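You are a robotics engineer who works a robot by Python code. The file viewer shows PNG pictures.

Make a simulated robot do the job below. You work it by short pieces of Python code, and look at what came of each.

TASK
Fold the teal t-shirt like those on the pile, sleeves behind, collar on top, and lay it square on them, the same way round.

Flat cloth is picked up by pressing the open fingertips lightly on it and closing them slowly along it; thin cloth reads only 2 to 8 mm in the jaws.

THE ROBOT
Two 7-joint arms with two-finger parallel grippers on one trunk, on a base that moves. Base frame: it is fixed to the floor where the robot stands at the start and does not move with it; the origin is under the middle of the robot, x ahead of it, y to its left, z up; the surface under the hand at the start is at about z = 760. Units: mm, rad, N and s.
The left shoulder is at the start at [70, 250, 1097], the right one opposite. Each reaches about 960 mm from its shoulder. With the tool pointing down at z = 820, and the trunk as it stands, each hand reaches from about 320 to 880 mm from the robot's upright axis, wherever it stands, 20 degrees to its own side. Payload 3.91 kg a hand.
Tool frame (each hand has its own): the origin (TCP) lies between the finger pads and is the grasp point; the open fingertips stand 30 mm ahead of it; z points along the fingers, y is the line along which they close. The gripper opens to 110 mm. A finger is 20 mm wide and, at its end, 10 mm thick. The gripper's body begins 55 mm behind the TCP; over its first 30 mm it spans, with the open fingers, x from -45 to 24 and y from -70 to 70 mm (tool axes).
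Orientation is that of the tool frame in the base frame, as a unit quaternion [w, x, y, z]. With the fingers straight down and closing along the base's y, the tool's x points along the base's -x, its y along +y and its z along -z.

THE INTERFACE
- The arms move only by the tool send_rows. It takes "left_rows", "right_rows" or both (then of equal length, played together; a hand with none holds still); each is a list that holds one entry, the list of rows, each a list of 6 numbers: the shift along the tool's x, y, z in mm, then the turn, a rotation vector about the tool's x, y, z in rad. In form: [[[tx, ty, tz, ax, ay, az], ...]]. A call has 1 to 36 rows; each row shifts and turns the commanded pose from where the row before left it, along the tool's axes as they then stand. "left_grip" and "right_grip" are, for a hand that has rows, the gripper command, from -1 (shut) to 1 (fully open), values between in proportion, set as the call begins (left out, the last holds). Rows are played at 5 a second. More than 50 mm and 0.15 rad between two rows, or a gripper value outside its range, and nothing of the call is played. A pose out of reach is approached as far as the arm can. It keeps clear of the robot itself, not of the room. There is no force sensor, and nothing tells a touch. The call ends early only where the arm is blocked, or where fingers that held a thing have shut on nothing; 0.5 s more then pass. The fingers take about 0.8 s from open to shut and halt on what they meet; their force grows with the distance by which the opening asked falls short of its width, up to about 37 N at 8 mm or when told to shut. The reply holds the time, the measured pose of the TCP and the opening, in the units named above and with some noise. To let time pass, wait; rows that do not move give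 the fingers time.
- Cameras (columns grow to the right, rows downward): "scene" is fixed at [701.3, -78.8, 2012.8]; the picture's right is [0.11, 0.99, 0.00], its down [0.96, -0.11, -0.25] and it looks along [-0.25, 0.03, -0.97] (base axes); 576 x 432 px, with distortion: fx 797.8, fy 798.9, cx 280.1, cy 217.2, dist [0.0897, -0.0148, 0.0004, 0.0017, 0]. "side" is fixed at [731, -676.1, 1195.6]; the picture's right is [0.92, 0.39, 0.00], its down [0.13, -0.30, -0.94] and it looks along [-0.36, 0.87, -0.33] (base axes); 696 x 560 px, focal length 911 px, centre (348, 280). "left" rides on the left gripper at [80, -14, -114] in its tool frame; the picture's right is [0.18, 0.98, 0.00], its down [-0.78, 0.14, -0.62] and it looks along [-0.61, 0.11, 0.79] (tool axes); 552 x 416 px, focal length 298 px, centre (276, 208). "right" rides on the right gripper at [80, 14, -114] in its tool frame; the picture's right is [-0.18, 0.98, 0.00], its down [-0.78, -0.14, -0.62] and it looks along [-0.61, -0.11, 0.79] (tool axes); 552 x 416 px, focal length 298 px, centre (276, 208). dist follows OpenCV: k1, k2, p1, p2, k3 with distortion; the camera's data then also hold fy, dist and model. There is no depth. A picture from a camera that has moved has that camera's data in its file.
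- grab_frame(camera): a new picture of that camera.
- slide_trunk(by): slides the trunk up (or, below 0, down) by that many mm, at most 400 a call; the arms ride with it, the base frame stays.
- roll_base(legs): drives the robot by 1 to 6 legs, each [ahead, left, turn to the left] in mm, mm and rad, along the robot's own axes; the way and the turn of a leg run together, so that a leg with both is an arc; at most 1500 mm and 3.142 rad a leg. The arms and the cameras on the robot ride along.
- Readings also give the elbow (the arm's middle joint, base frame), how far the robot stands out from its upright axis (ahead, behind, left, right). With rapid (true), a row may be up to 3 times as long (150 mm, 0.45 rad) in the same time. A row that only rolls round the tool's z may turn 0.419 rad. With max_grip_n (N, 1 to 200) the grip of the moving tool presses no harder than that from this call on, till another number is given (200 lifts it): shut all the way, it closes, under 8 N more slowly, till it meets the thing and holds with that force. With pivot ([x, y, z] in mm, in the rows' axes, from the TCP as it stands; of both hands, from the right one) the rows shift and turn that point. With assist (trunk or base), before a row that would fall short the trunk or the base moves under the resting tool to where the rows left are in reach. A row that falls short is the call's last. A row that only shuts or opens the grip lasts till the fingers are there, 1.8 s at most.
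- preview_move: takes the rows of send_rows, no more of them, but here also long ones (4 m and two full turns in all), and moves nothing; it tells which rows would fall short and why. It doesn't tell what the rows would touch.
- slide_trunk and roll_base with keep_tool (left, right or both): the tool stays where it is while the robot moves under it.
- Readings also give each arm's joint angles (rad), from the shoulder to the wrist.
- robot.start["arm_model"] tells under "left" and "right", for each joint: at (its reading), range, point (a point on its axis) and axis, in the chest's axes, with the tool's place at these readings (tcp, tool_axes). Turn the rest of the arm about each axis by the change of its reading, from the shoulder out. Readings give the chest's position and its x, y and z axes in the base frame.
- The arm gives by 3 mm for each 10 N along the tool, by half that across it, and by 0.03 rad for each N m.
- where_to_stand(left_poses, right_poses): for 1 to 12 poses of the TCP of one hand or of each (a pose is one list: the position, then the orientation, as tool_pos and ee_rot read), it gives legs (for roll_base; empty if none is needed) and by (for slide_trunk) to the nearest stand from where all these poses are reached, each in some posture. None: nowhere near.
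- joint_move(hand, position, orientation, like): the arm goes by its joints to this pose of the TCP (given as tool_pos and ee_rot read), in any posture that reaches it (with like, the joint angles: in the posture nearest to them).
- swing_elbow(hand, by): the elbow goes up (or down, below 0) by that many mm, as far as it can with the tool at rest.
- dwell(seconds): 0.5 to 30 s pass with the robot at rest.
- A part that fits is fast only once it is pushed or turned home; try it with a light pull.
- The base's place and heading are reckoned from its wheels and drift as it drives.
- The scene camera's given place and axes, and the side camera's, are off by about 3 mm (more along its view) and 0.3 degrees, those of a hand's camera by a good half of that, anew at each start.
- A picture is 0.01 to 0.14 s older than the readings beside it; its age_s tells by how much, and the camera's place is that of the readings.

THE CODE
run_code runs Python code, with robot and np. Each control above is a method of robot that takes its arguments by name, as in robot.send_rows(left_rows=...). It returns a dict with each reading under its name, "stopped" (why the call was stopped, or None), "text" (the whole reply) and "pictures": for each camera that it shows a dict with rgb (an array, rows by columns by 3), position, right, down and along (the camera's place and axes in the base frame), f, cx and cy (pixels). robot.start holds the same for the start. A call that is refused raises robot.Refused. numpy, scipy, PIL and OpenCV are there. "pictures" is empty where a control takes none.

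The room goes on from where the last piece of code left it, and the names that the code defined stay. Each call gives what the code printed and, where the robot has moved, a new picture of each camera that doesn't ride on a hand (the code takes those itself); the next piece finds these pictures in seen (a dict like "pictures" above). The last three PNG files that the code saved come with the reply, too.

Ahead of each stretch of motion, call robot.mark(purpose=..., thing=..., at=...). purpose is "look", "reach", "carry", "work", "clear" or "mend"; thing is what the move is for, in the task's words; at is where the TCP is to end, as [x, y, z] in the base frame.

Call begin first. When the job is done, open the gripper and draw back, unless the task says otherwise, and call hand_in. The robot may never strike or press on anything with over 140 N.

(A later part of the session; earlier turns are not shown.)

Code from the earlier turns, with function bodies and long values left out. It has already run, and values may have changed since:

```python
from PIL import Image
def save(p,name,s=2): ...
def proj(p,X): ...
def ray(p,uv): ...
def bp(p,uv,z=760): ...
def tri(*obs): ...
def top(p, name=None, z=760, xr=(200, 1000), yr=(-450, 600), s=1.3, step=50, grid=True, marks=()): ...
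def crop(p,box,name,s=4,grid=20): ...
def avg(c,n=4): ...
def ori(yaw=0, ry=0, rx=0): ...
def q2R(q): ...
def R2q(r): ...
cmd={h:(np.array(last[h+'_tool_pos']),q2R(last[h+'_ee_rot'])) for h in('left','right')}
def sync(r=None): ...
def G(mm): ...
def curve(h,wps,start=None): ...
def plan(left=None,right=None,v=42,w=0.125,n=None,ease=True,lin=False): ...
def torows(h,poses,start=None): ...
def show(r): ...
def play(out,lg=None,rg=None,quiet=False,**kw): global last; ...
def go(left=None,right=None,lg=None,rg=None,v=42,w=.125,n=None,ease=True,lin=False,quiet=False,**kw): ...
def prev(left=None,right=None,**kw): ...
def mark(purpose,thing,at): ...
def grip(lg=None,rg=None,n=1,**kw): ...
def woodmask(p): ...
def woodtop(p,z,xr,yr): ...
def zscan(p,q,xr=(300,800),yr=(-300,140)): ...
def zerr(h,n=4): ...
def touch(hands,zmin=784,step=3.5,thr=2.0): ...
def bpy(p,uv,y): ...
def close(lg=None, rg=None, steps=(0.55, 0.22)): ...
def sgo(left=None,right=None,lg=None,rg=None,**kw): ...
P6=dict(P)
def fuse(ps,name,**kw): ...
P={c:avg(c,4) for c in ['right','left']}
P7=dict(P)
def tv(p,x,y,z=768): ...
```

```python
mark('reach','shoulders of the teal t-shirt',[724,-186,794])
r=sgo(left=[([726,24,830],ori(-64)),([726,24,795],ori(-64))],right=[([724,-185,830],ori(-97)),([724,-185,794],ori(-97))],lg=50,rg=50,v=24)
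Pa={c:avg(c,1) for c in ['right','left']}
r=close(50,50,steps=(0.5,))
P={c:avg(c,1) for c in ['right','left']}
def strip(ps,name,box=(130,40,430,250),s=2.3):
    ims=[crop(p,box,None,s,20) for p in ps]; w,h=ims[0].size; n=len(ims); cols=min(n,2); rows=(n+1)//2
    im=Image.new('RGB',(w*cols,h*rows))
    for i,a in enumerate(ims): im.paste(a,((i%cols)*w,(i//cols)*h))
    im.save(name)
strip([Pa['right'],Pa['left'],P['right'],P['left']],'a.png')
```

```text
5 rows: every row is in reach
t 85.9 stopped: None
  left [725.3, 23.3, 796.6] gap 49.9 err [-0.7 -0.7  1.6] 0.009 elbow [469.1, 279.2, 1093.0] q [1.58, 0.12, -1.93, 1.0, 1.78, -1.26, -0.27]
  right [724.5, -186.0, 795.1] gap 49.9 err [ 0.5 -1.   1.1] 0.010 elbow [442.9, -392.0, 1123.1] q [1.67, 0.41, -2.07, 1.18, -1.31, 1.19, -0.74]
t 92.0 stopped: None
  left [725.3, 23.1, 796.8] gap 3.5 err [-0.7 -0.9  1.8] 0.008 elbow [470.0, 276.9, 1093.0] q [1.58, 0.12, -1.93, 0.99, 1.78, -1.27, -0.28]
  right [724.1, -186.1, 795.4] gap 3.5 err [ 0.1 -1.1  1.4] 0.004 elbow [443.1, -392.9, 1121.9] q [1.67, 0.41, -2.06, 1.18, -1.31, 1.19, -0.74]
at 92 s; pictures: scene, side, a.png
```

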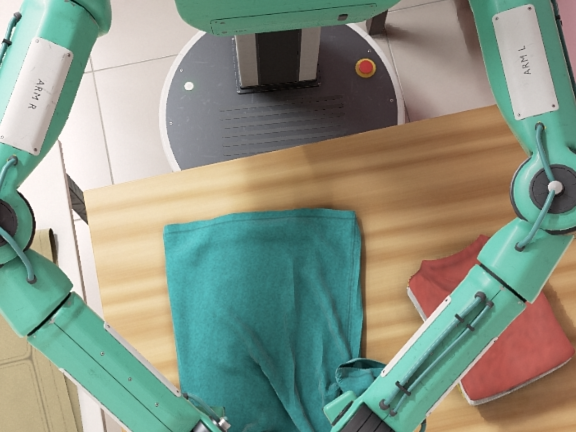

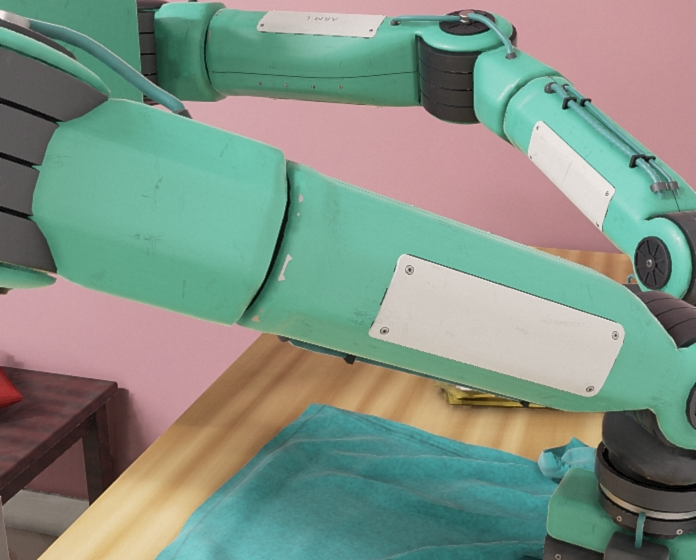

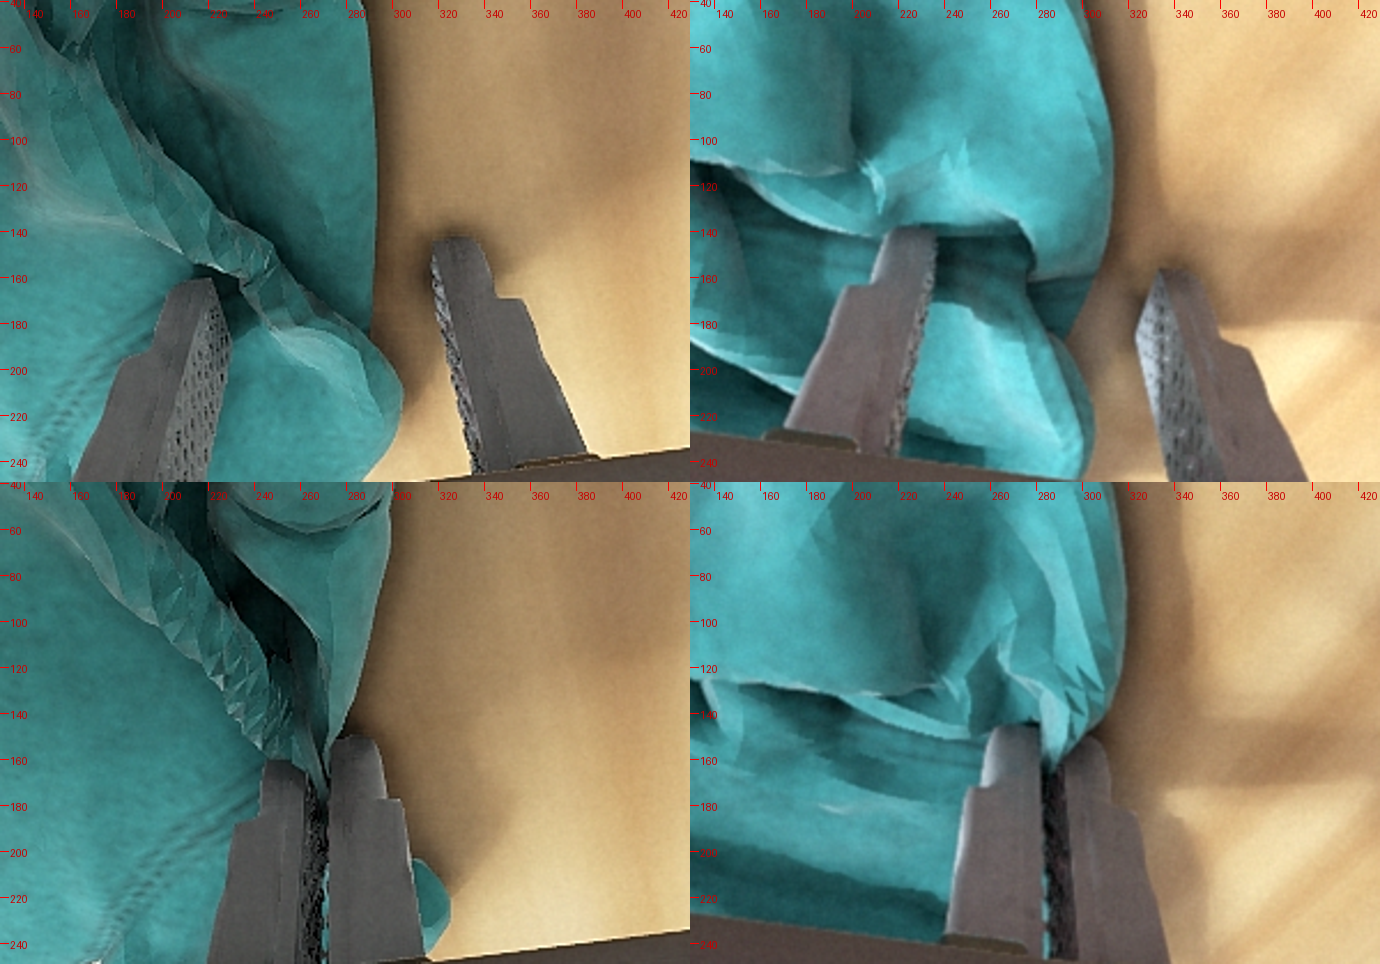

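```python
wr=[([712,-188,840],ori(-96)),([560,-194,1010],ori(-92)),([400,-196,1170],ori(-90)),([315,-196,1205],ori(-90))]
wl=[([713,26,840],ori(-68)),([560,32,1010],ori(-80)),([400,34,1170],ori(-88)),([315,34,1205],ori(-88))]
mark('work','teal t-shirt (hang it by the shoulders)',[315,-196,1205])
r=sgo(left=wl,right=wr,v=38)
P={c:avg(c,1) for c in ['right','left','scene','side']}
save(P['right'],'a.png',1.5);save(P['left'],'b.png',1.5);crop(P['scene'],(70,0,430,220),'c.png',3.6)
```

```text
17 rows: every row is in reach
t 96.4 stopped: None
  left [313.2, 34.5, 1205.3] gap 3.5 err [-1.8  0.5  0.3] 0.003 elbow [331.9, 403.9, 1357.0] q [2.35, 0.44, -1.44, 2.04, 2.4, -1.64, 0.13]
  right [313.4, -193.9, 1203.4] gap 3.5 err [-1.6  2.1 -1.6] 0.007 elbow [215.1, -543.9, 1327.1] q [2.59, 0.87, -1.72, 2.2, -0.67, 1.72, -0.23]
at 97 s; pictures: scene, side, a.png, b.png, c.png
```

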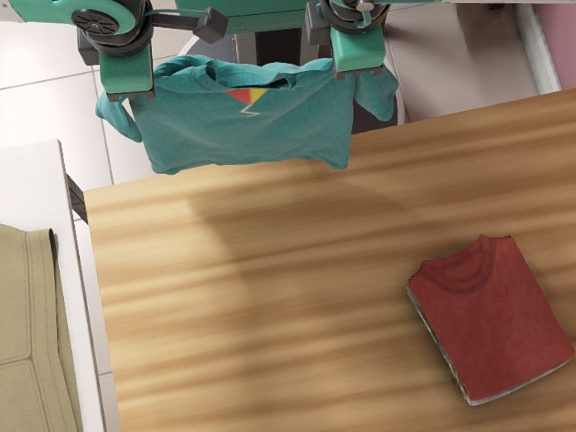

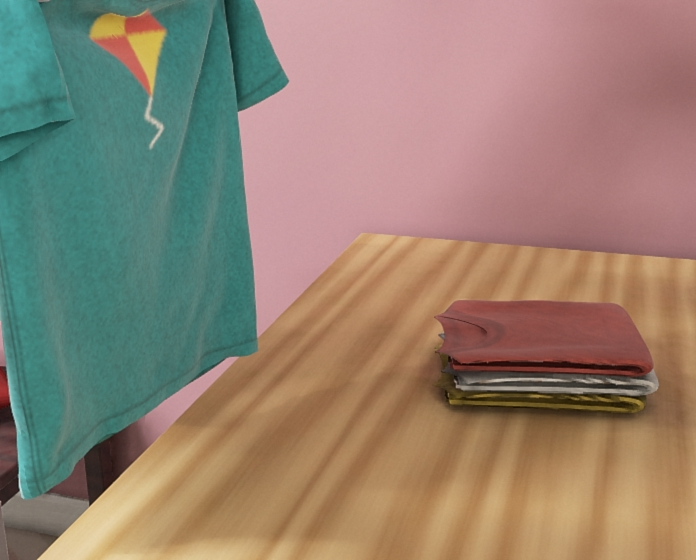

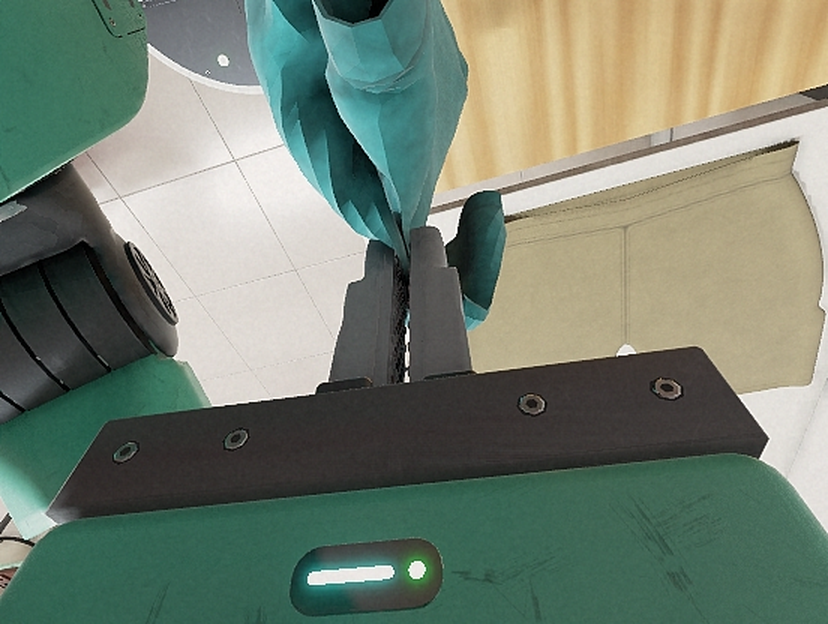

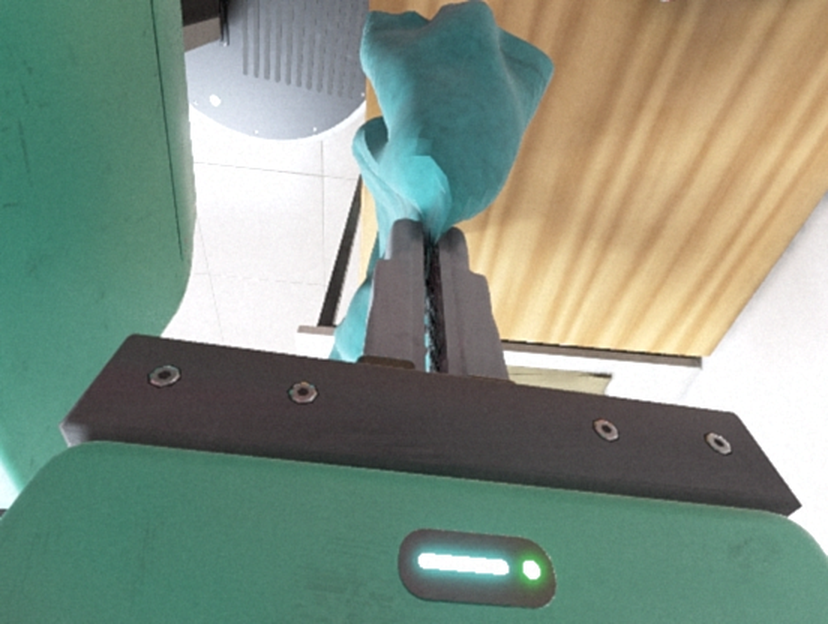

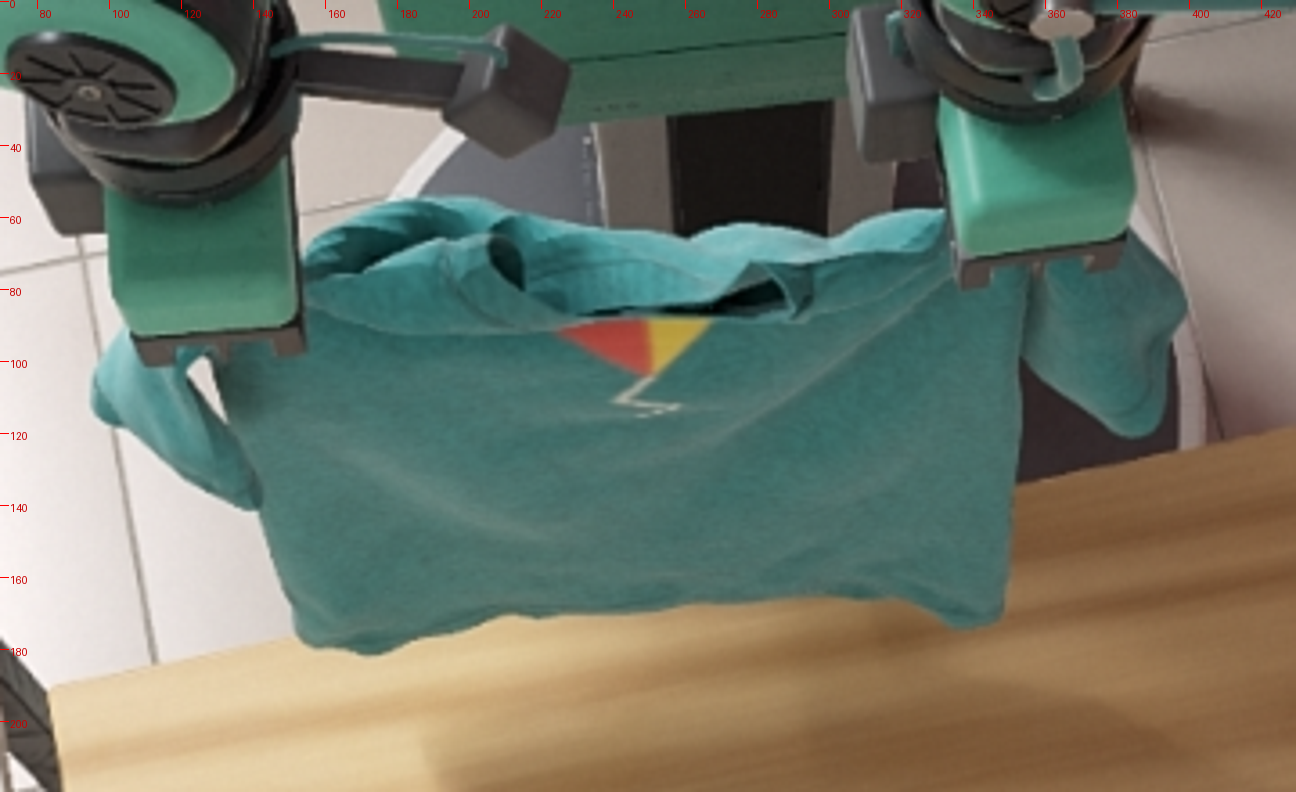

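```python
print(tri((P['scene'],(160,178)),(P['side'],(25,497))),tri((P['scene'],(340,172)),(P['side'],(250,354))))
wr=[([312,-199,1175],ori(-90)),([350,-200,1120],ori(-90,3)),([510,-200,965],ori(-92,14)),([655,-200,832],ori(-94,24)),([712,-200,798],ori(-95,25))]
wl=[([312,39,1175],ori(-88)),([350,40,1120],ori(-88,3)),([510,40,965],ori(-86,14)),([655,40,832],ori(-84,24)),([712,40,798],ori(-83,25))]
mark('work','teal t-shirt (lay it face down)',[712,-200,798])
r=sgo(left=wl,right=wr,v=36)
P={c:avg(c,3) for c in ['right','left','scene']}
save(P['right'],'a.png',1.5);save(P['left'],'b.png',1.5);top(P['scene'],'c.png',z=768,xr=(250,760),yr=(-350,220),s=2)
```

```text
(array([ 298.8, -228.8,  823.6]), [10.716167604937365, 10.716167604937382]) (array([326. ,  54.7, 828.2]), [5.673468291399542, 5.673468291399492])
18 rows: every row is in reach
t 102.1 stopped: None
  left [712.3, 38.6, 799.3] gap 3.5 err [ 0.3 -1.4  1.3] 0.008 elbow [466.1, 208.2, 1054.9] q [1.48, -0.06, -1.89, 0.49, 2.02, -1.71, -0.93]
  right [713.1, -201.0, 797.3] gap 3.5 err [ 1.1 -1.  -0.7] 0.006 elbow [461.1, -335.8, 1085.8] q [1.57, 0.26, -2.04, 0.76, -1.04, 1.63, -1.06]
at 104 s; pictures: scene, side, a.png, b.png, c.png
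```

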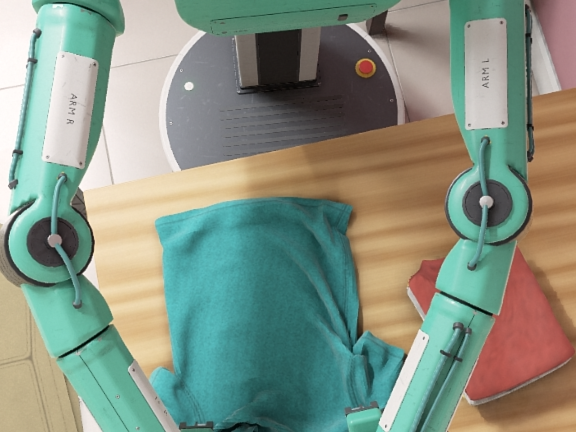

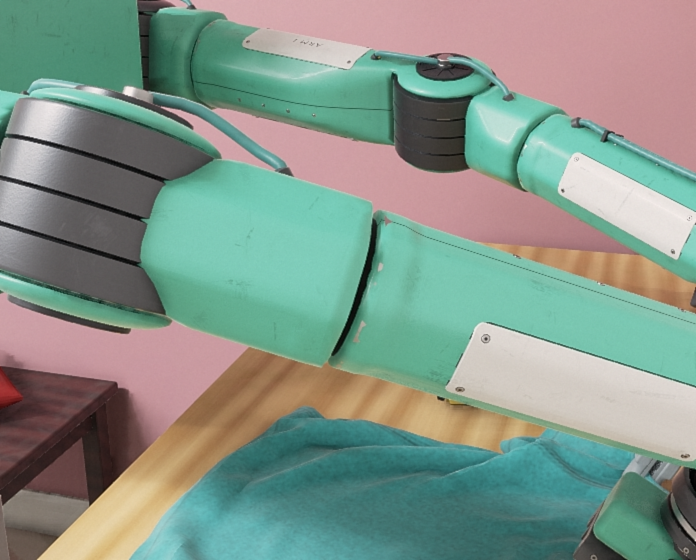

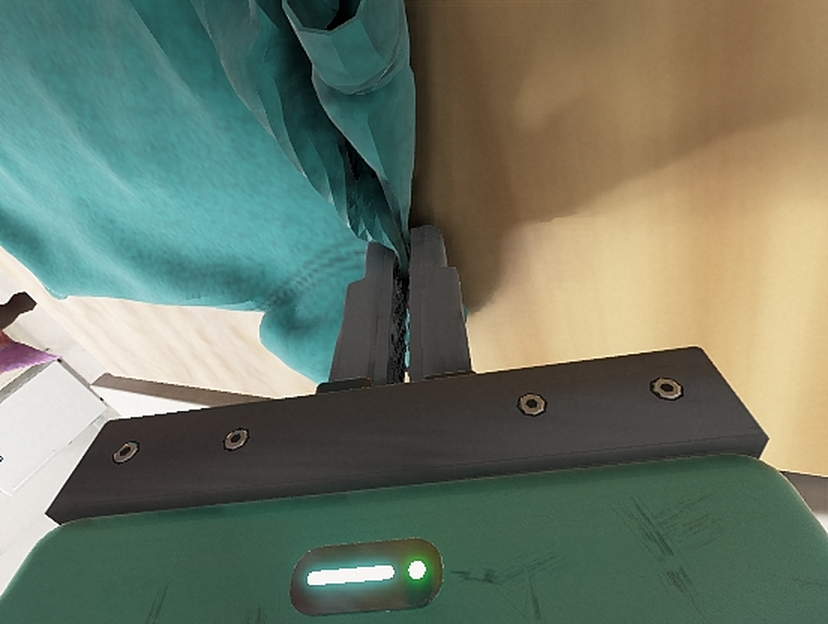

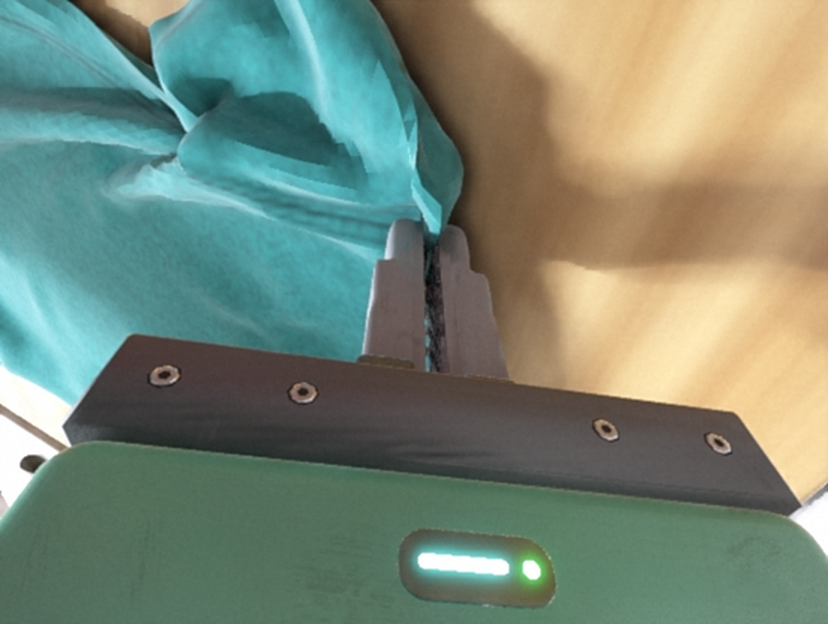

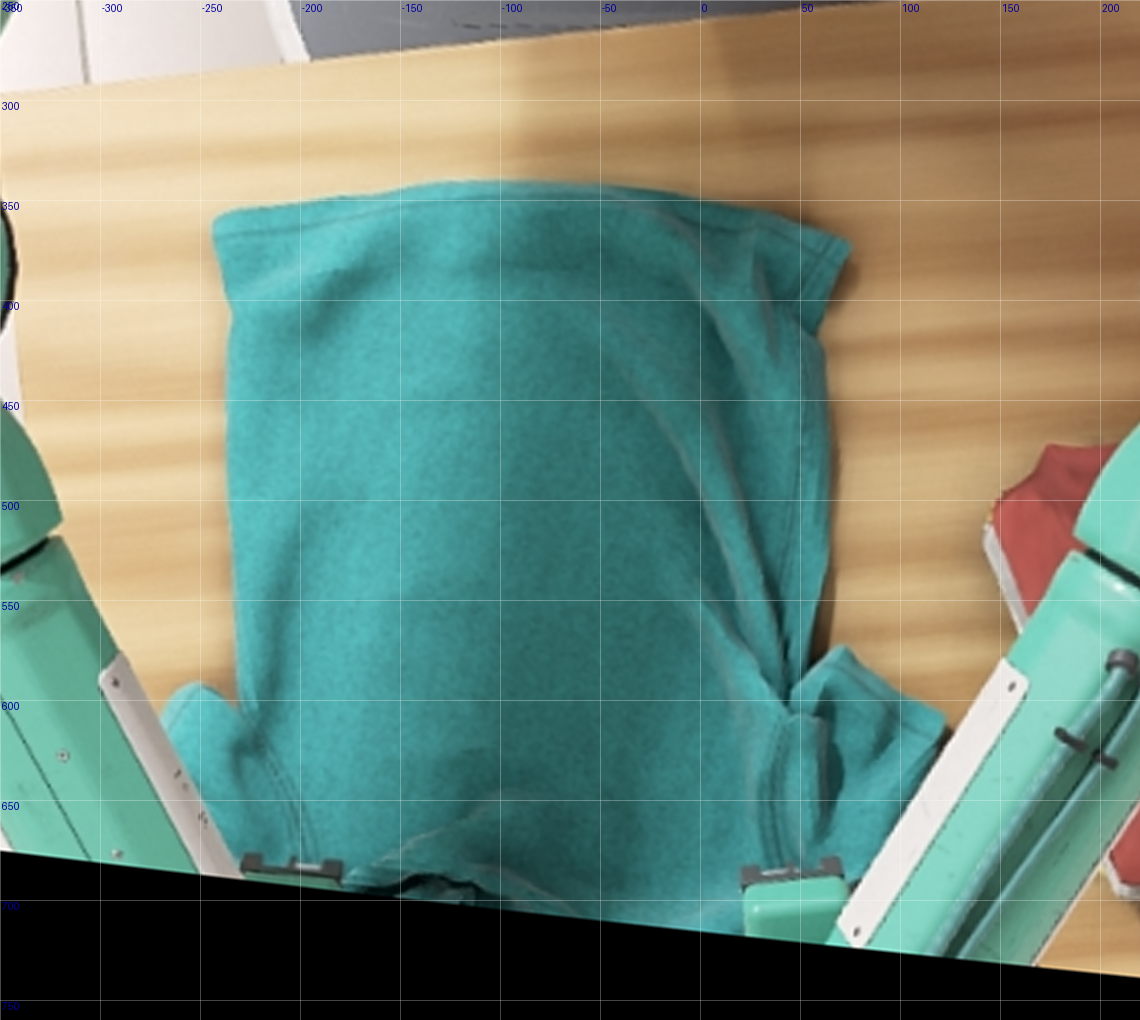

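```python
mark('clear','teal t-shirt',[730,-200,850])
go(left=[([715,40,803],ori(-83,25))],right=[([715,-200,803],ori(-95,25))],lg=26,rg=26,n=3,quiet=True)
mark('reach','sleeves of the teal t-shirt',[640,-215,950])
r=sgo(left=[([728,42,845],ori(-80,16)),([690,52,920],ori(-42,6)),([640,60,950],ori(0))],right=[([728,-202,845],ori(-90,16)),([690,-210,920],ori(-46,6)),([640,-215,950],ori(0))],lg=60,rg=60,w=.145)
P={c:avg(c,4) for c in ['right','left','scene']};P8=dict(P)
top(P['right'],'a.png',z=768,xr=(540,820),yr=(-330,100),s=3,step=20);top(P['left'],'b.png',z=768,xr=(540,820),yr=(-230,200),s=3,step=20)
```

```text
14 rows: every row is in reach
t 109.5 stopped: None
  left [639.0, 59.8, 951.0] gap 59.5 err [-1.  -0.2  1. ] 0.009 elbow [430.1, 357.0, 1236.9] q [1.97, 0.32, -2.04, 1.48, 1.99, -1.28, 1.02]
  right [639.8, -215.4, 948.9] gap 59.5 err [-0.2 -0.4 -1.1] 0.012 elbow [382.0, -481.8, 1192.0] q [1.89, 0.67, -1.92, 1.6, -1.33, 1.42, -2.26]
at 110 s; pictures: scene, side, a.png, b.png
```

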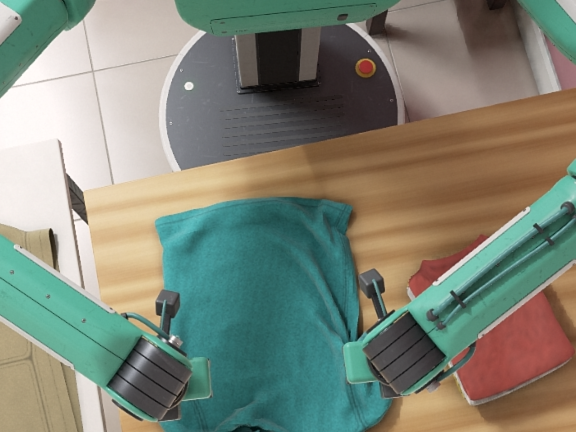

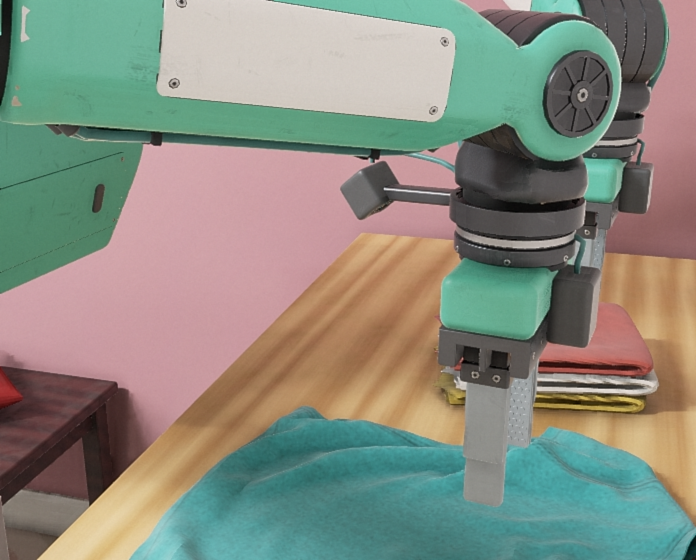

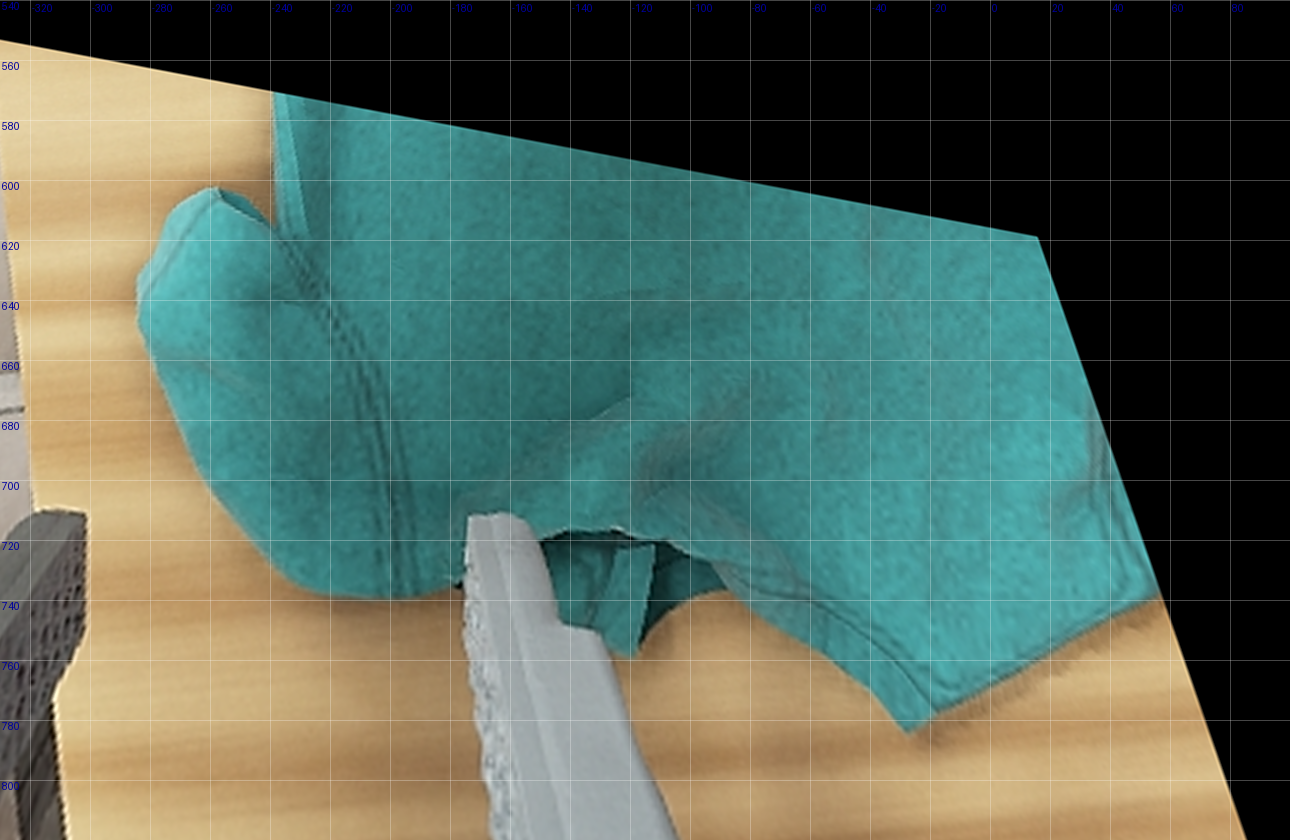

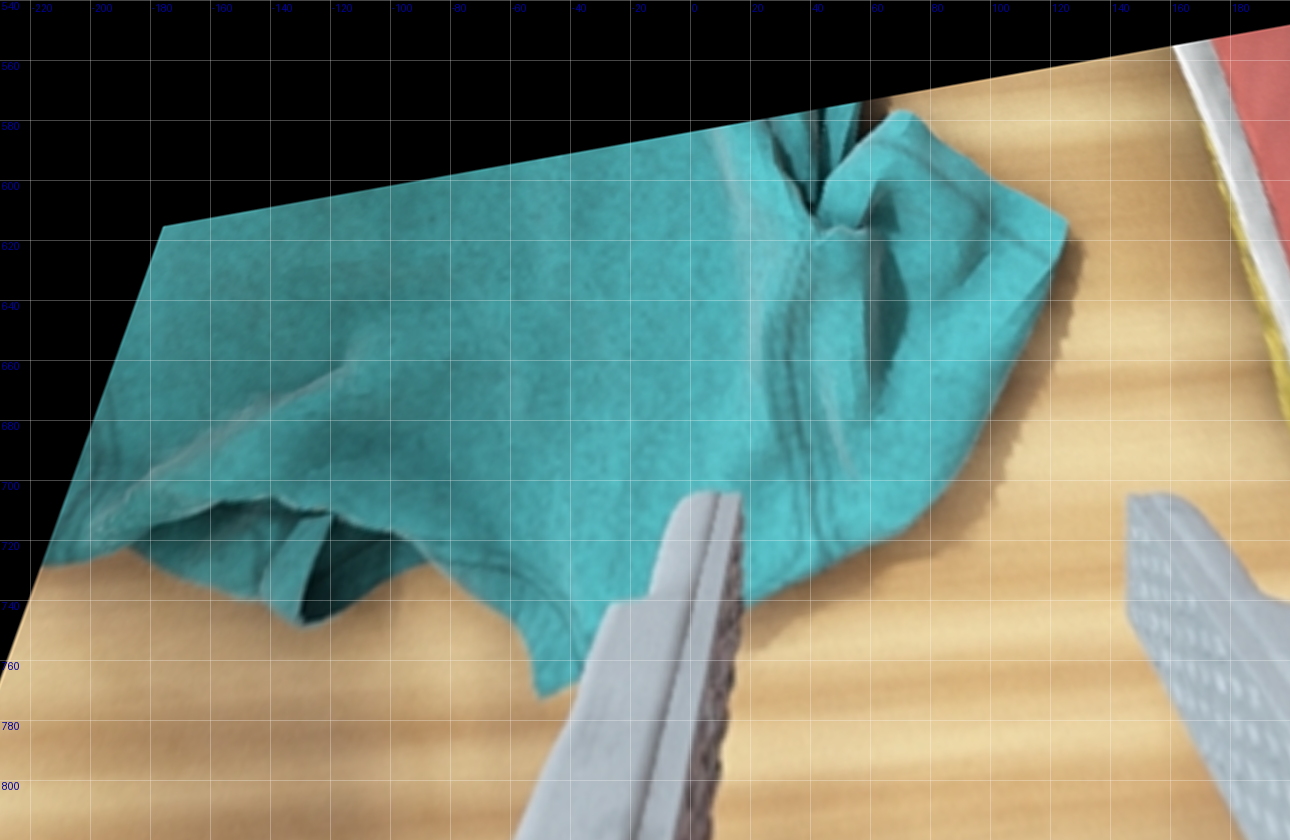

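```python
A,B=P8['right'],P8['left']
def t2(a,b): return tri((A,tv(A,*a)),(B,tv(B,*b)))
print('band near',t2((722,-112),(711,-119)))
print('band far',t2((759,-119),(749,-129)))
print('band seam',t2((748,-133),(737,-143)))
print('ridge',t2((716,-125),(706,-140)))
print('F neck',t2((784,-27),(772,-49)))
print('F shoulder',t2((740,50),(724,45)))
print('notch',t2((737,-89),(728,-87)))
print(tv(A,735,-120),tv(B,735,-120))
crop(A,(290,80,430,180),'a.png',9,10);crop(B,(50,50,190,150),'b.png',9,10)
```

```text
band near (array([ 711.5, -115.3,  777.3]), [4.701326290139241, 4.70132629013951])
band far (array([ 745.6, -123. ,  780.7]), [3.984588934530769, 3.984588934530644])
band seam (array([ 734.4, -136.4,  781.1]), [4.456978017702553, 4.456978017702802])
ridge (array([ 701.7, -130. ,  786.1]), [4.1668750252127245, 4.166875025212653])
F neck (array([760.4, -42.4, 791.8]), [4.413399453715863, 4.413399453715939])
F shoulder (array([729.9,  44.6, 771.5]), [6.850850581505723, 6.850850581505733])
notch (array([733.6, -88.9, 766.1]), [3.9140646431775896, 3.914064643177202])
[377.5 154.1] [ 98.1 143.1]
at 110 s; pictures: a.png, b.png
```

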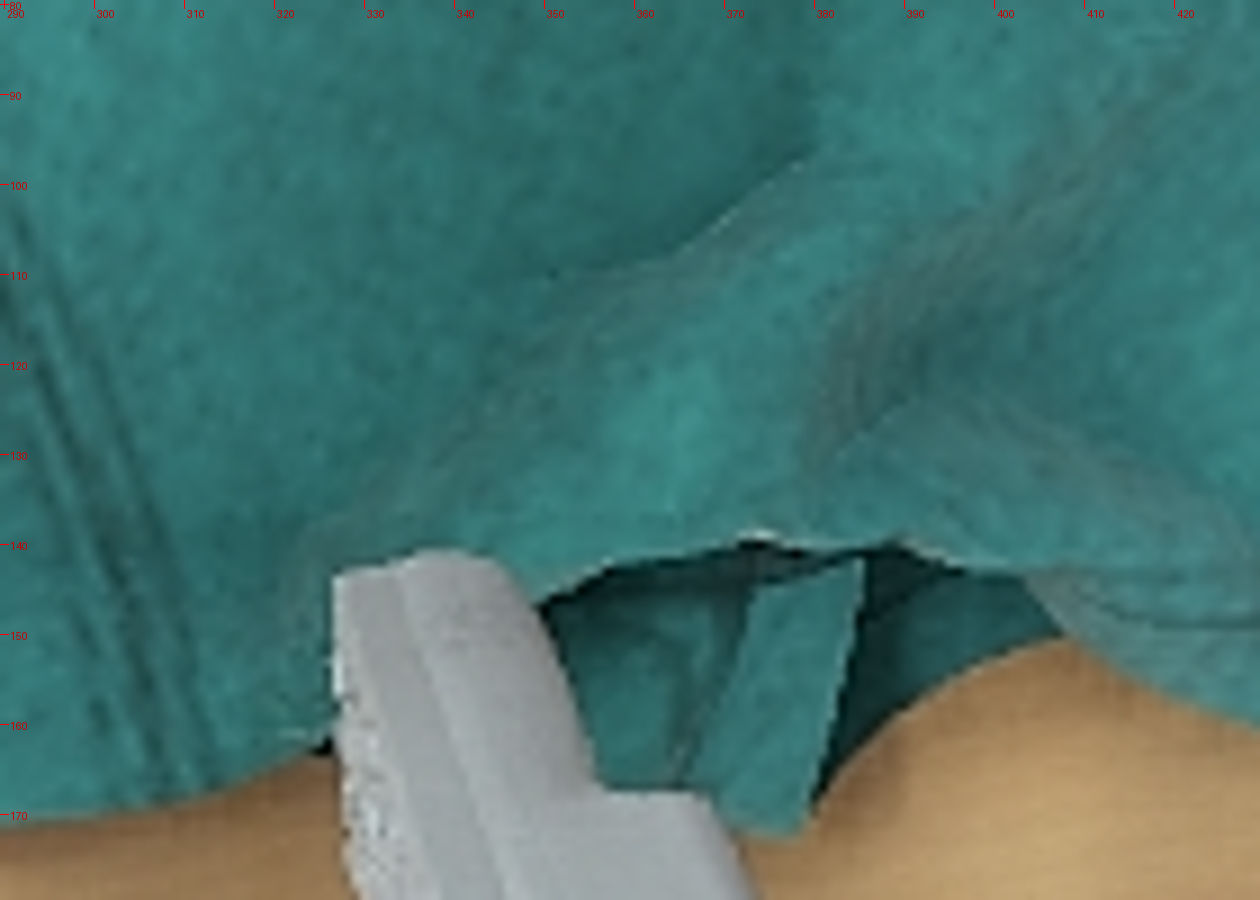

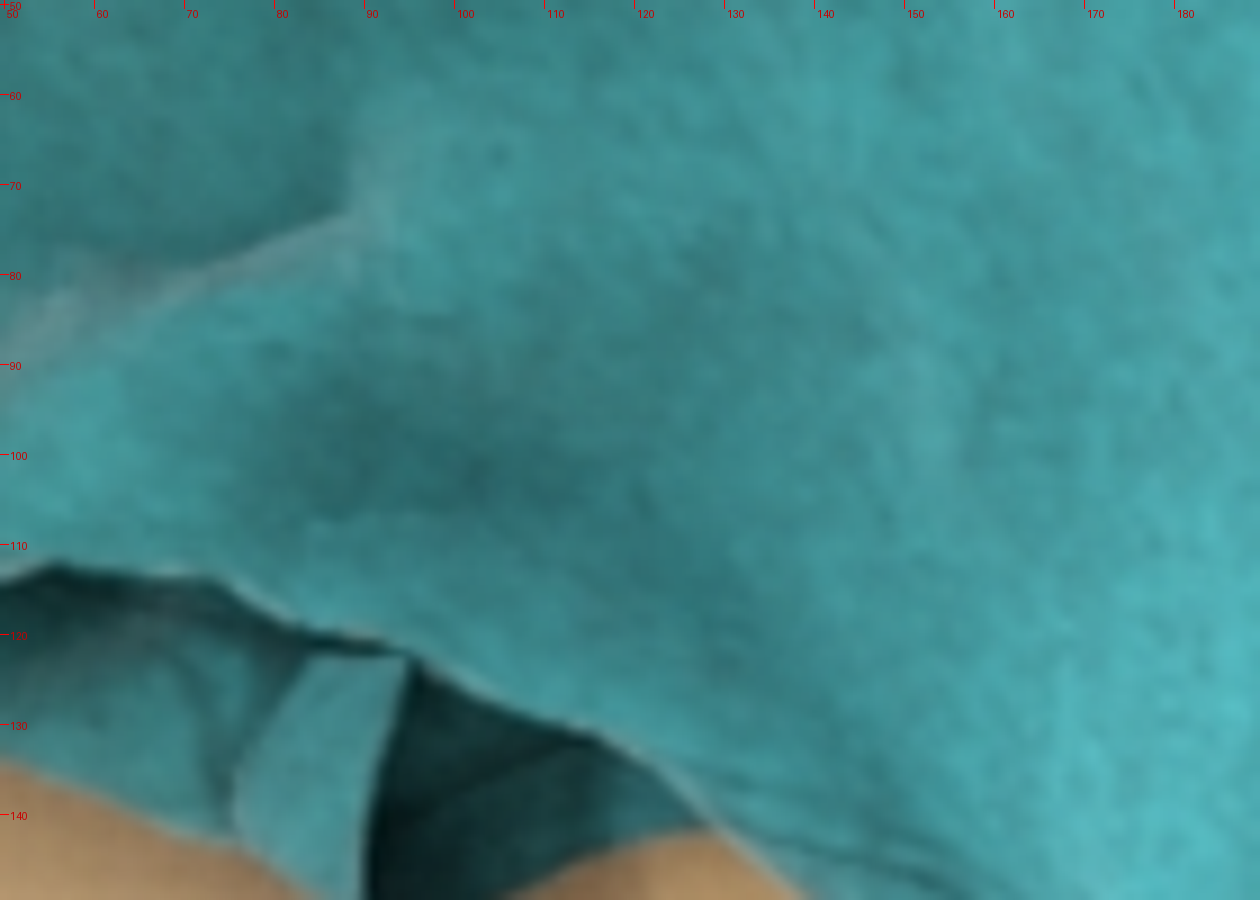

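```python
mark('reach','collar of the teal t-shirt',[728,-122,797])
r=sgo(right=[([715,-140,880],ori(0)),([738,-122,825],ori(0)),([733,-121,808],ori(0)),([727,-121,798],ori(0))],rg=34,v=30)
P={c:avg(c,3) for c in ['right','left']}
crop(P['right'],(150,60,420,250),'a.png',4.5,10);crop(P['left'],(20,50,190,190),'b.png',7,10)
```

```text
9 rows: every row is in reach
t 111.8 stopped: None
  left [639.1, 60.8, 951.0] gap 59.5 err [-0.9  0.8  1. ] 0.009 elbow [429.0, 357.1, 1237.9] q [1.97, 0.32, -2.04, 1.48, 1.99, -1.28, 1.02]
  right [727.7, -122.2, 797.7] gap 34.6 err [ 0.7 -1.2 -0.3] 0.011 elbow [456.1, -355.1, 1101.8] q [1.6, 0.31, -1.95, 1.12, -1.39, 1.25, -2.35]
at 112 s; pictures: scene, side, a.png, b.png
```

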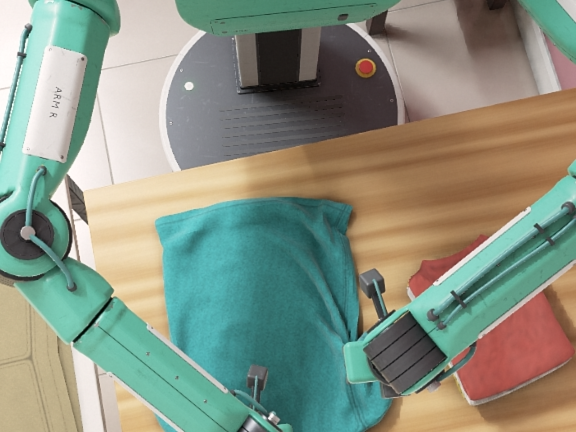

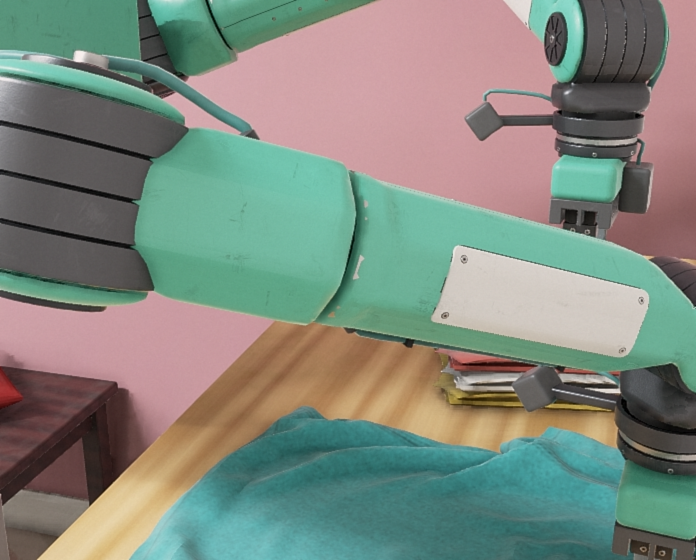

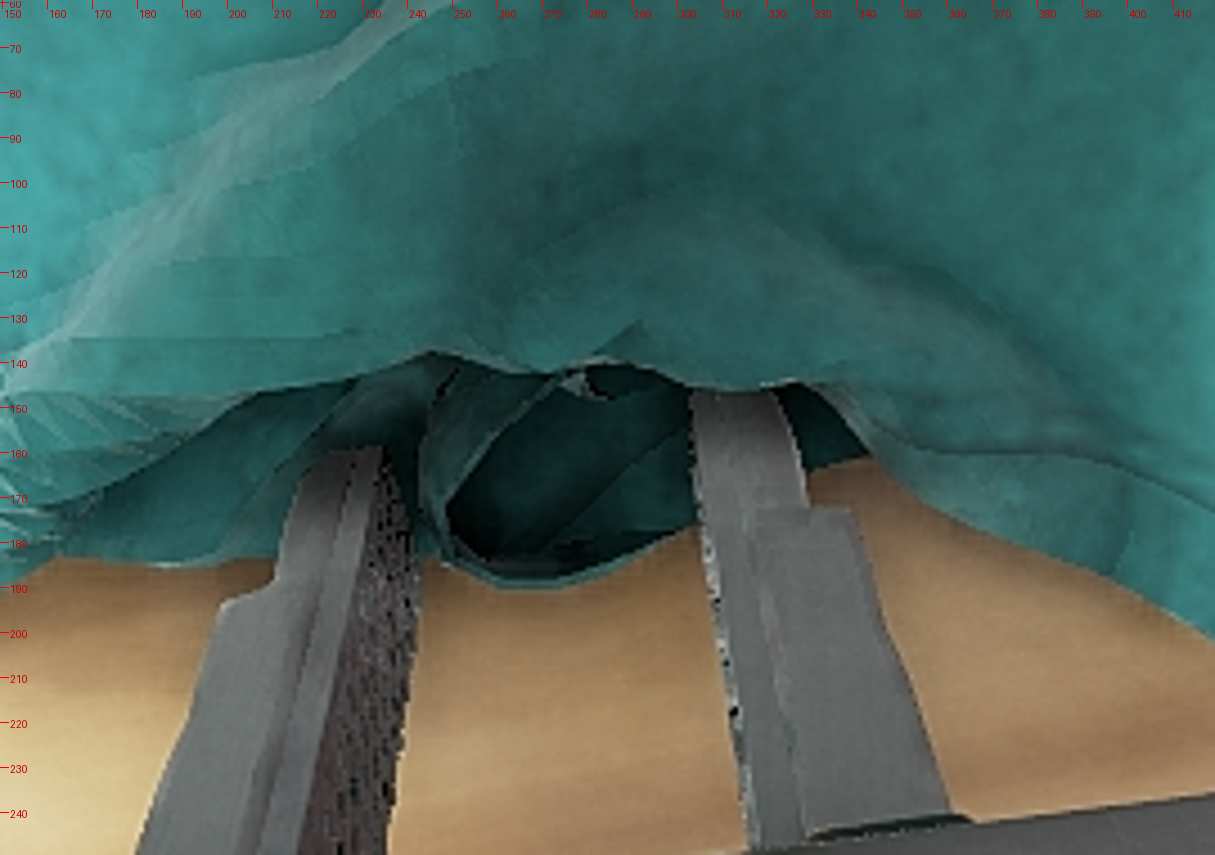

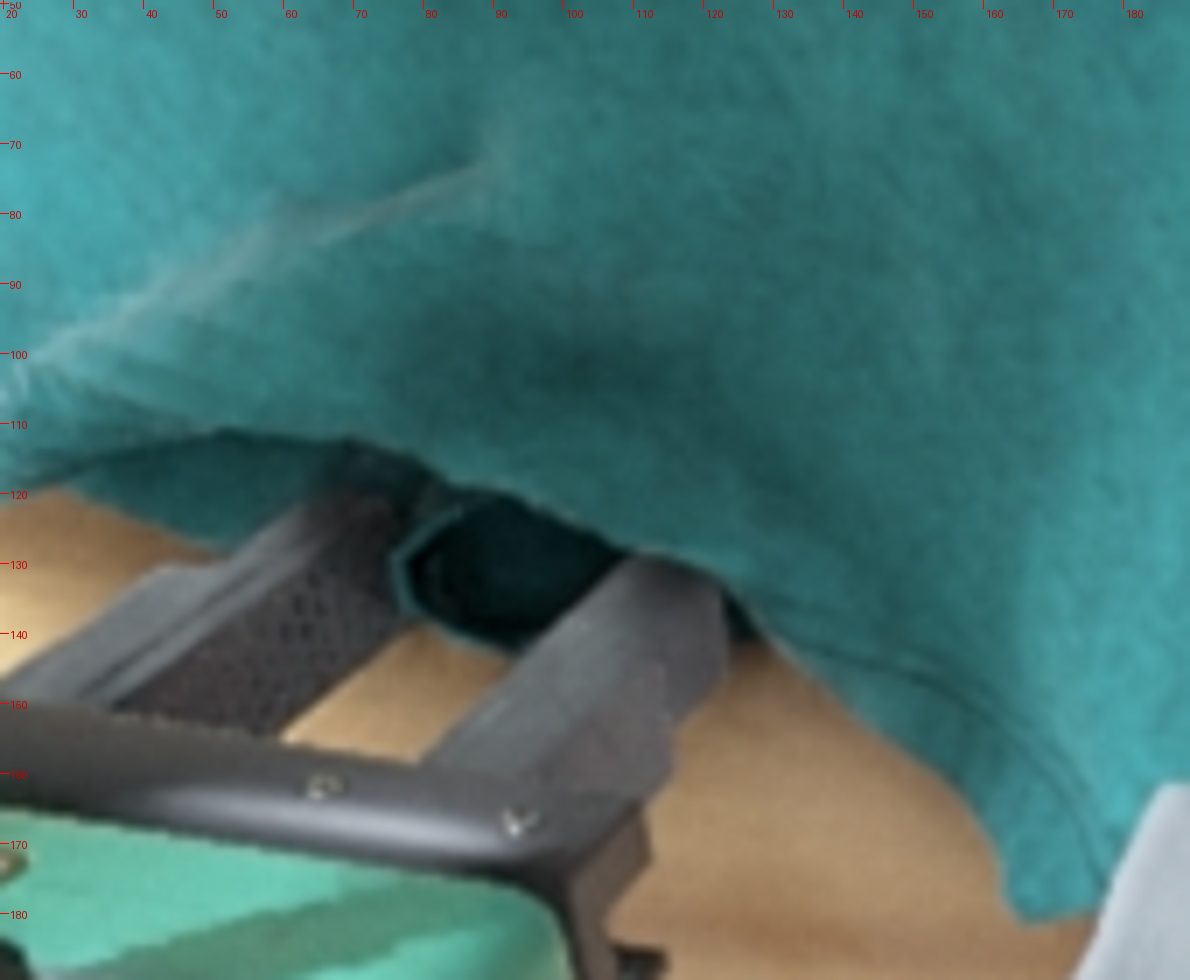

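```python
go(right=[([727,-127,798],ori(0))],rg=19,n=2,quiet=True)
r=go(right=[([727,-129,798],ori(0))],rg=0,n=3)
Pa=avg('right',1)
if r['right_finger_gap']>0.7:
    mark('work','collar of the teal t-shirt (draw it out)',[772,-130,806])
    r=sgo(right=[([737,-129,815],ori(0)),([757,-130,818],ori(0)),([772,-131,806],ori(0,3))],v=16)
P={c:avg(c,2) for c in ['right','left']}
strip([Pa,P['right']],'a.png',(130,20,430,250));crop(P['left'],(20,50,220,220),'b.png',5,10)
```

```text
t 114.2 stopped: None
  left [639.2, 60.6, 950.9] gap 59.5 err [-0.8  0.6  0.9] 0.009 elbow [430.0, 357.0, 1238.1] q [1.97, 0.32, -2.04, 1.48, 1.99, -1.28, 1.02]
  right [728.2, -129.5, 797.3] gap 1.9 err [ 1.2 -0.5 -0.7] 0.003 elbow [455.0, -360.1, 1100.9] q [1.6, 0.33, -1.94, 1.12, -1.38, 1.25, -2.37]
5 rows: every row is in reach
t 115.8 stopped: None
  left [639.2, 60.6, 950.9] gap 59.5 err [-0.8  0.6  0.9] 0.009 elbow [429.0, 357.1, 1237.9] q [1.97, 0.32, -2.04, 1.48, 1.99, -1.28, 1.02]
  right [771.8, -131.1, 805.6] gap 1.9 err [-0.2 -0.1 -0.4] 0.008 elbow [465.0, -312.9, 1087.0] q [1.56, 0.21, -1.9, 0.82, -1.33, 1.36, -2.56]
at 116 s; pictures: scene, side, a.png, b.png
```

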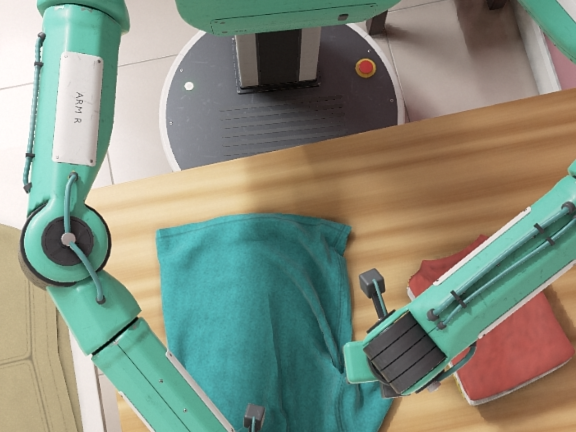

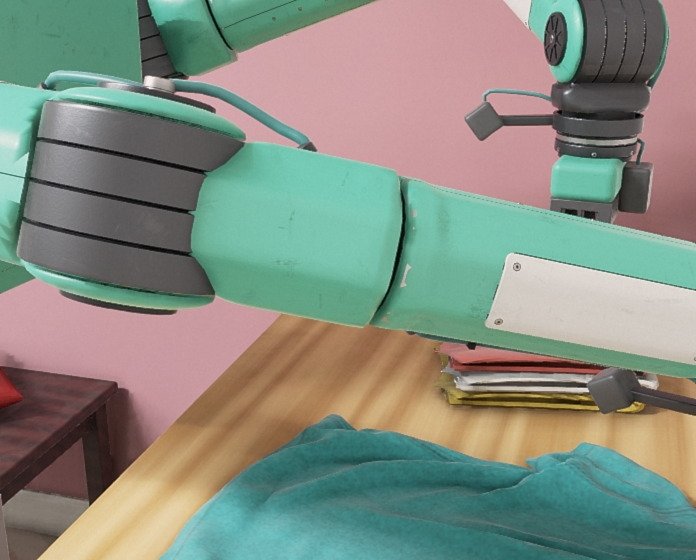

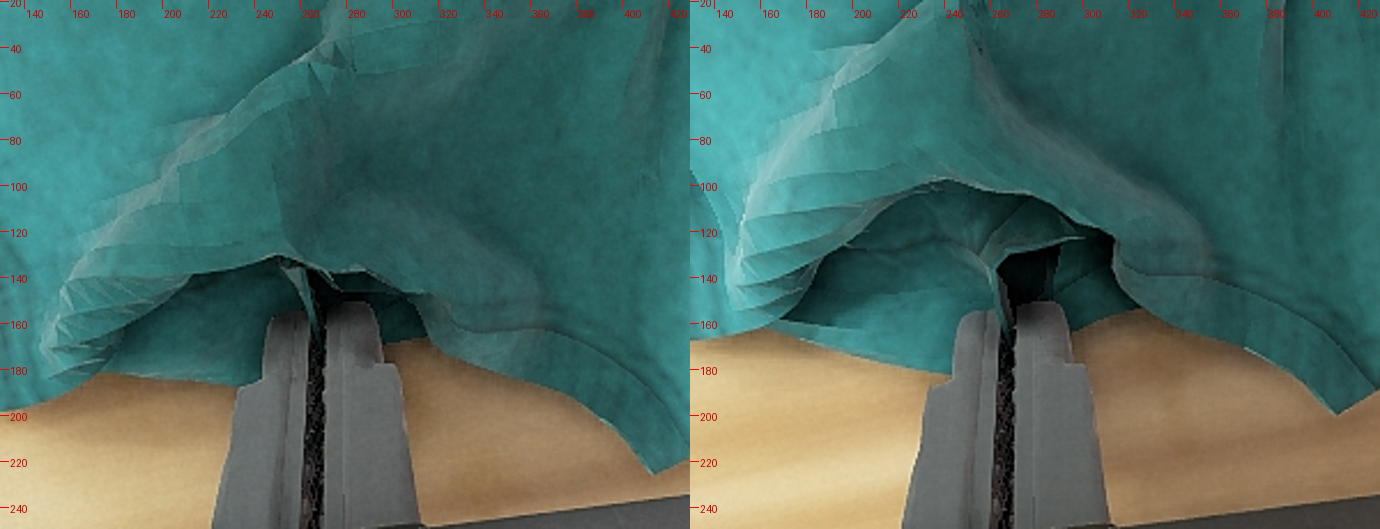

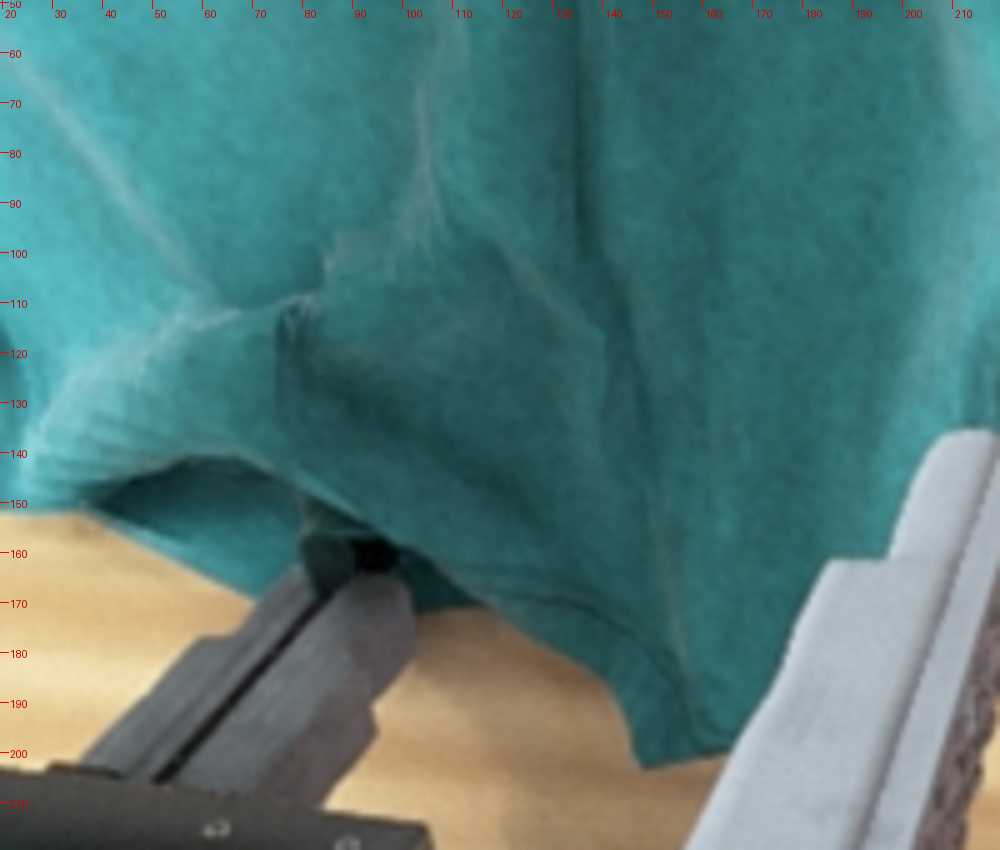

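```python
mark('clear','collar of the teal t-shirt',[765,-135,865])
go(right=[([772,-131,807],ori(0,3))],rg=24,n=2,quiet=True)
r=sgo(right=[([772,-131,835],ori(0,2)),([762,-135,868],ori(0))],rg=44,v=30)
P={c:avg(c,3) for c in ['right','left']};P9=dict(P)
crop(P['right'],(130,20,450,240),'a.png',4,10);crop(P['left'],(20,50,220,220),'b.png',5,10);top(P['right'],'c.png',z=775,xr=(680,830),yr=(-260,10),s=4.5,step=10)
```

```text
4 rows: every row is in reach
t 118.6 stopped: None
  left [639.5, 60.8, 950.9] gap 59.5 err [-0.5  0.8  0.9] 0.009 elbow [429.0, 357.1, 1237.9] q [1.97, 0.32, -2.04, 1.48, 1.99, -1.28, 1.02]
  right [762.8, -135.2, 867.7] gap 44.2 err [ 0.8 -0.2 -0.3] 0.009 elbow [458.0, -343.0, 1126.9] q [1.66, 0.28, -1.89, 0.98, -1.34, 1.38, -2.47]
at 119 s; pictures: scene, side, a.png, b.png, c.png
```

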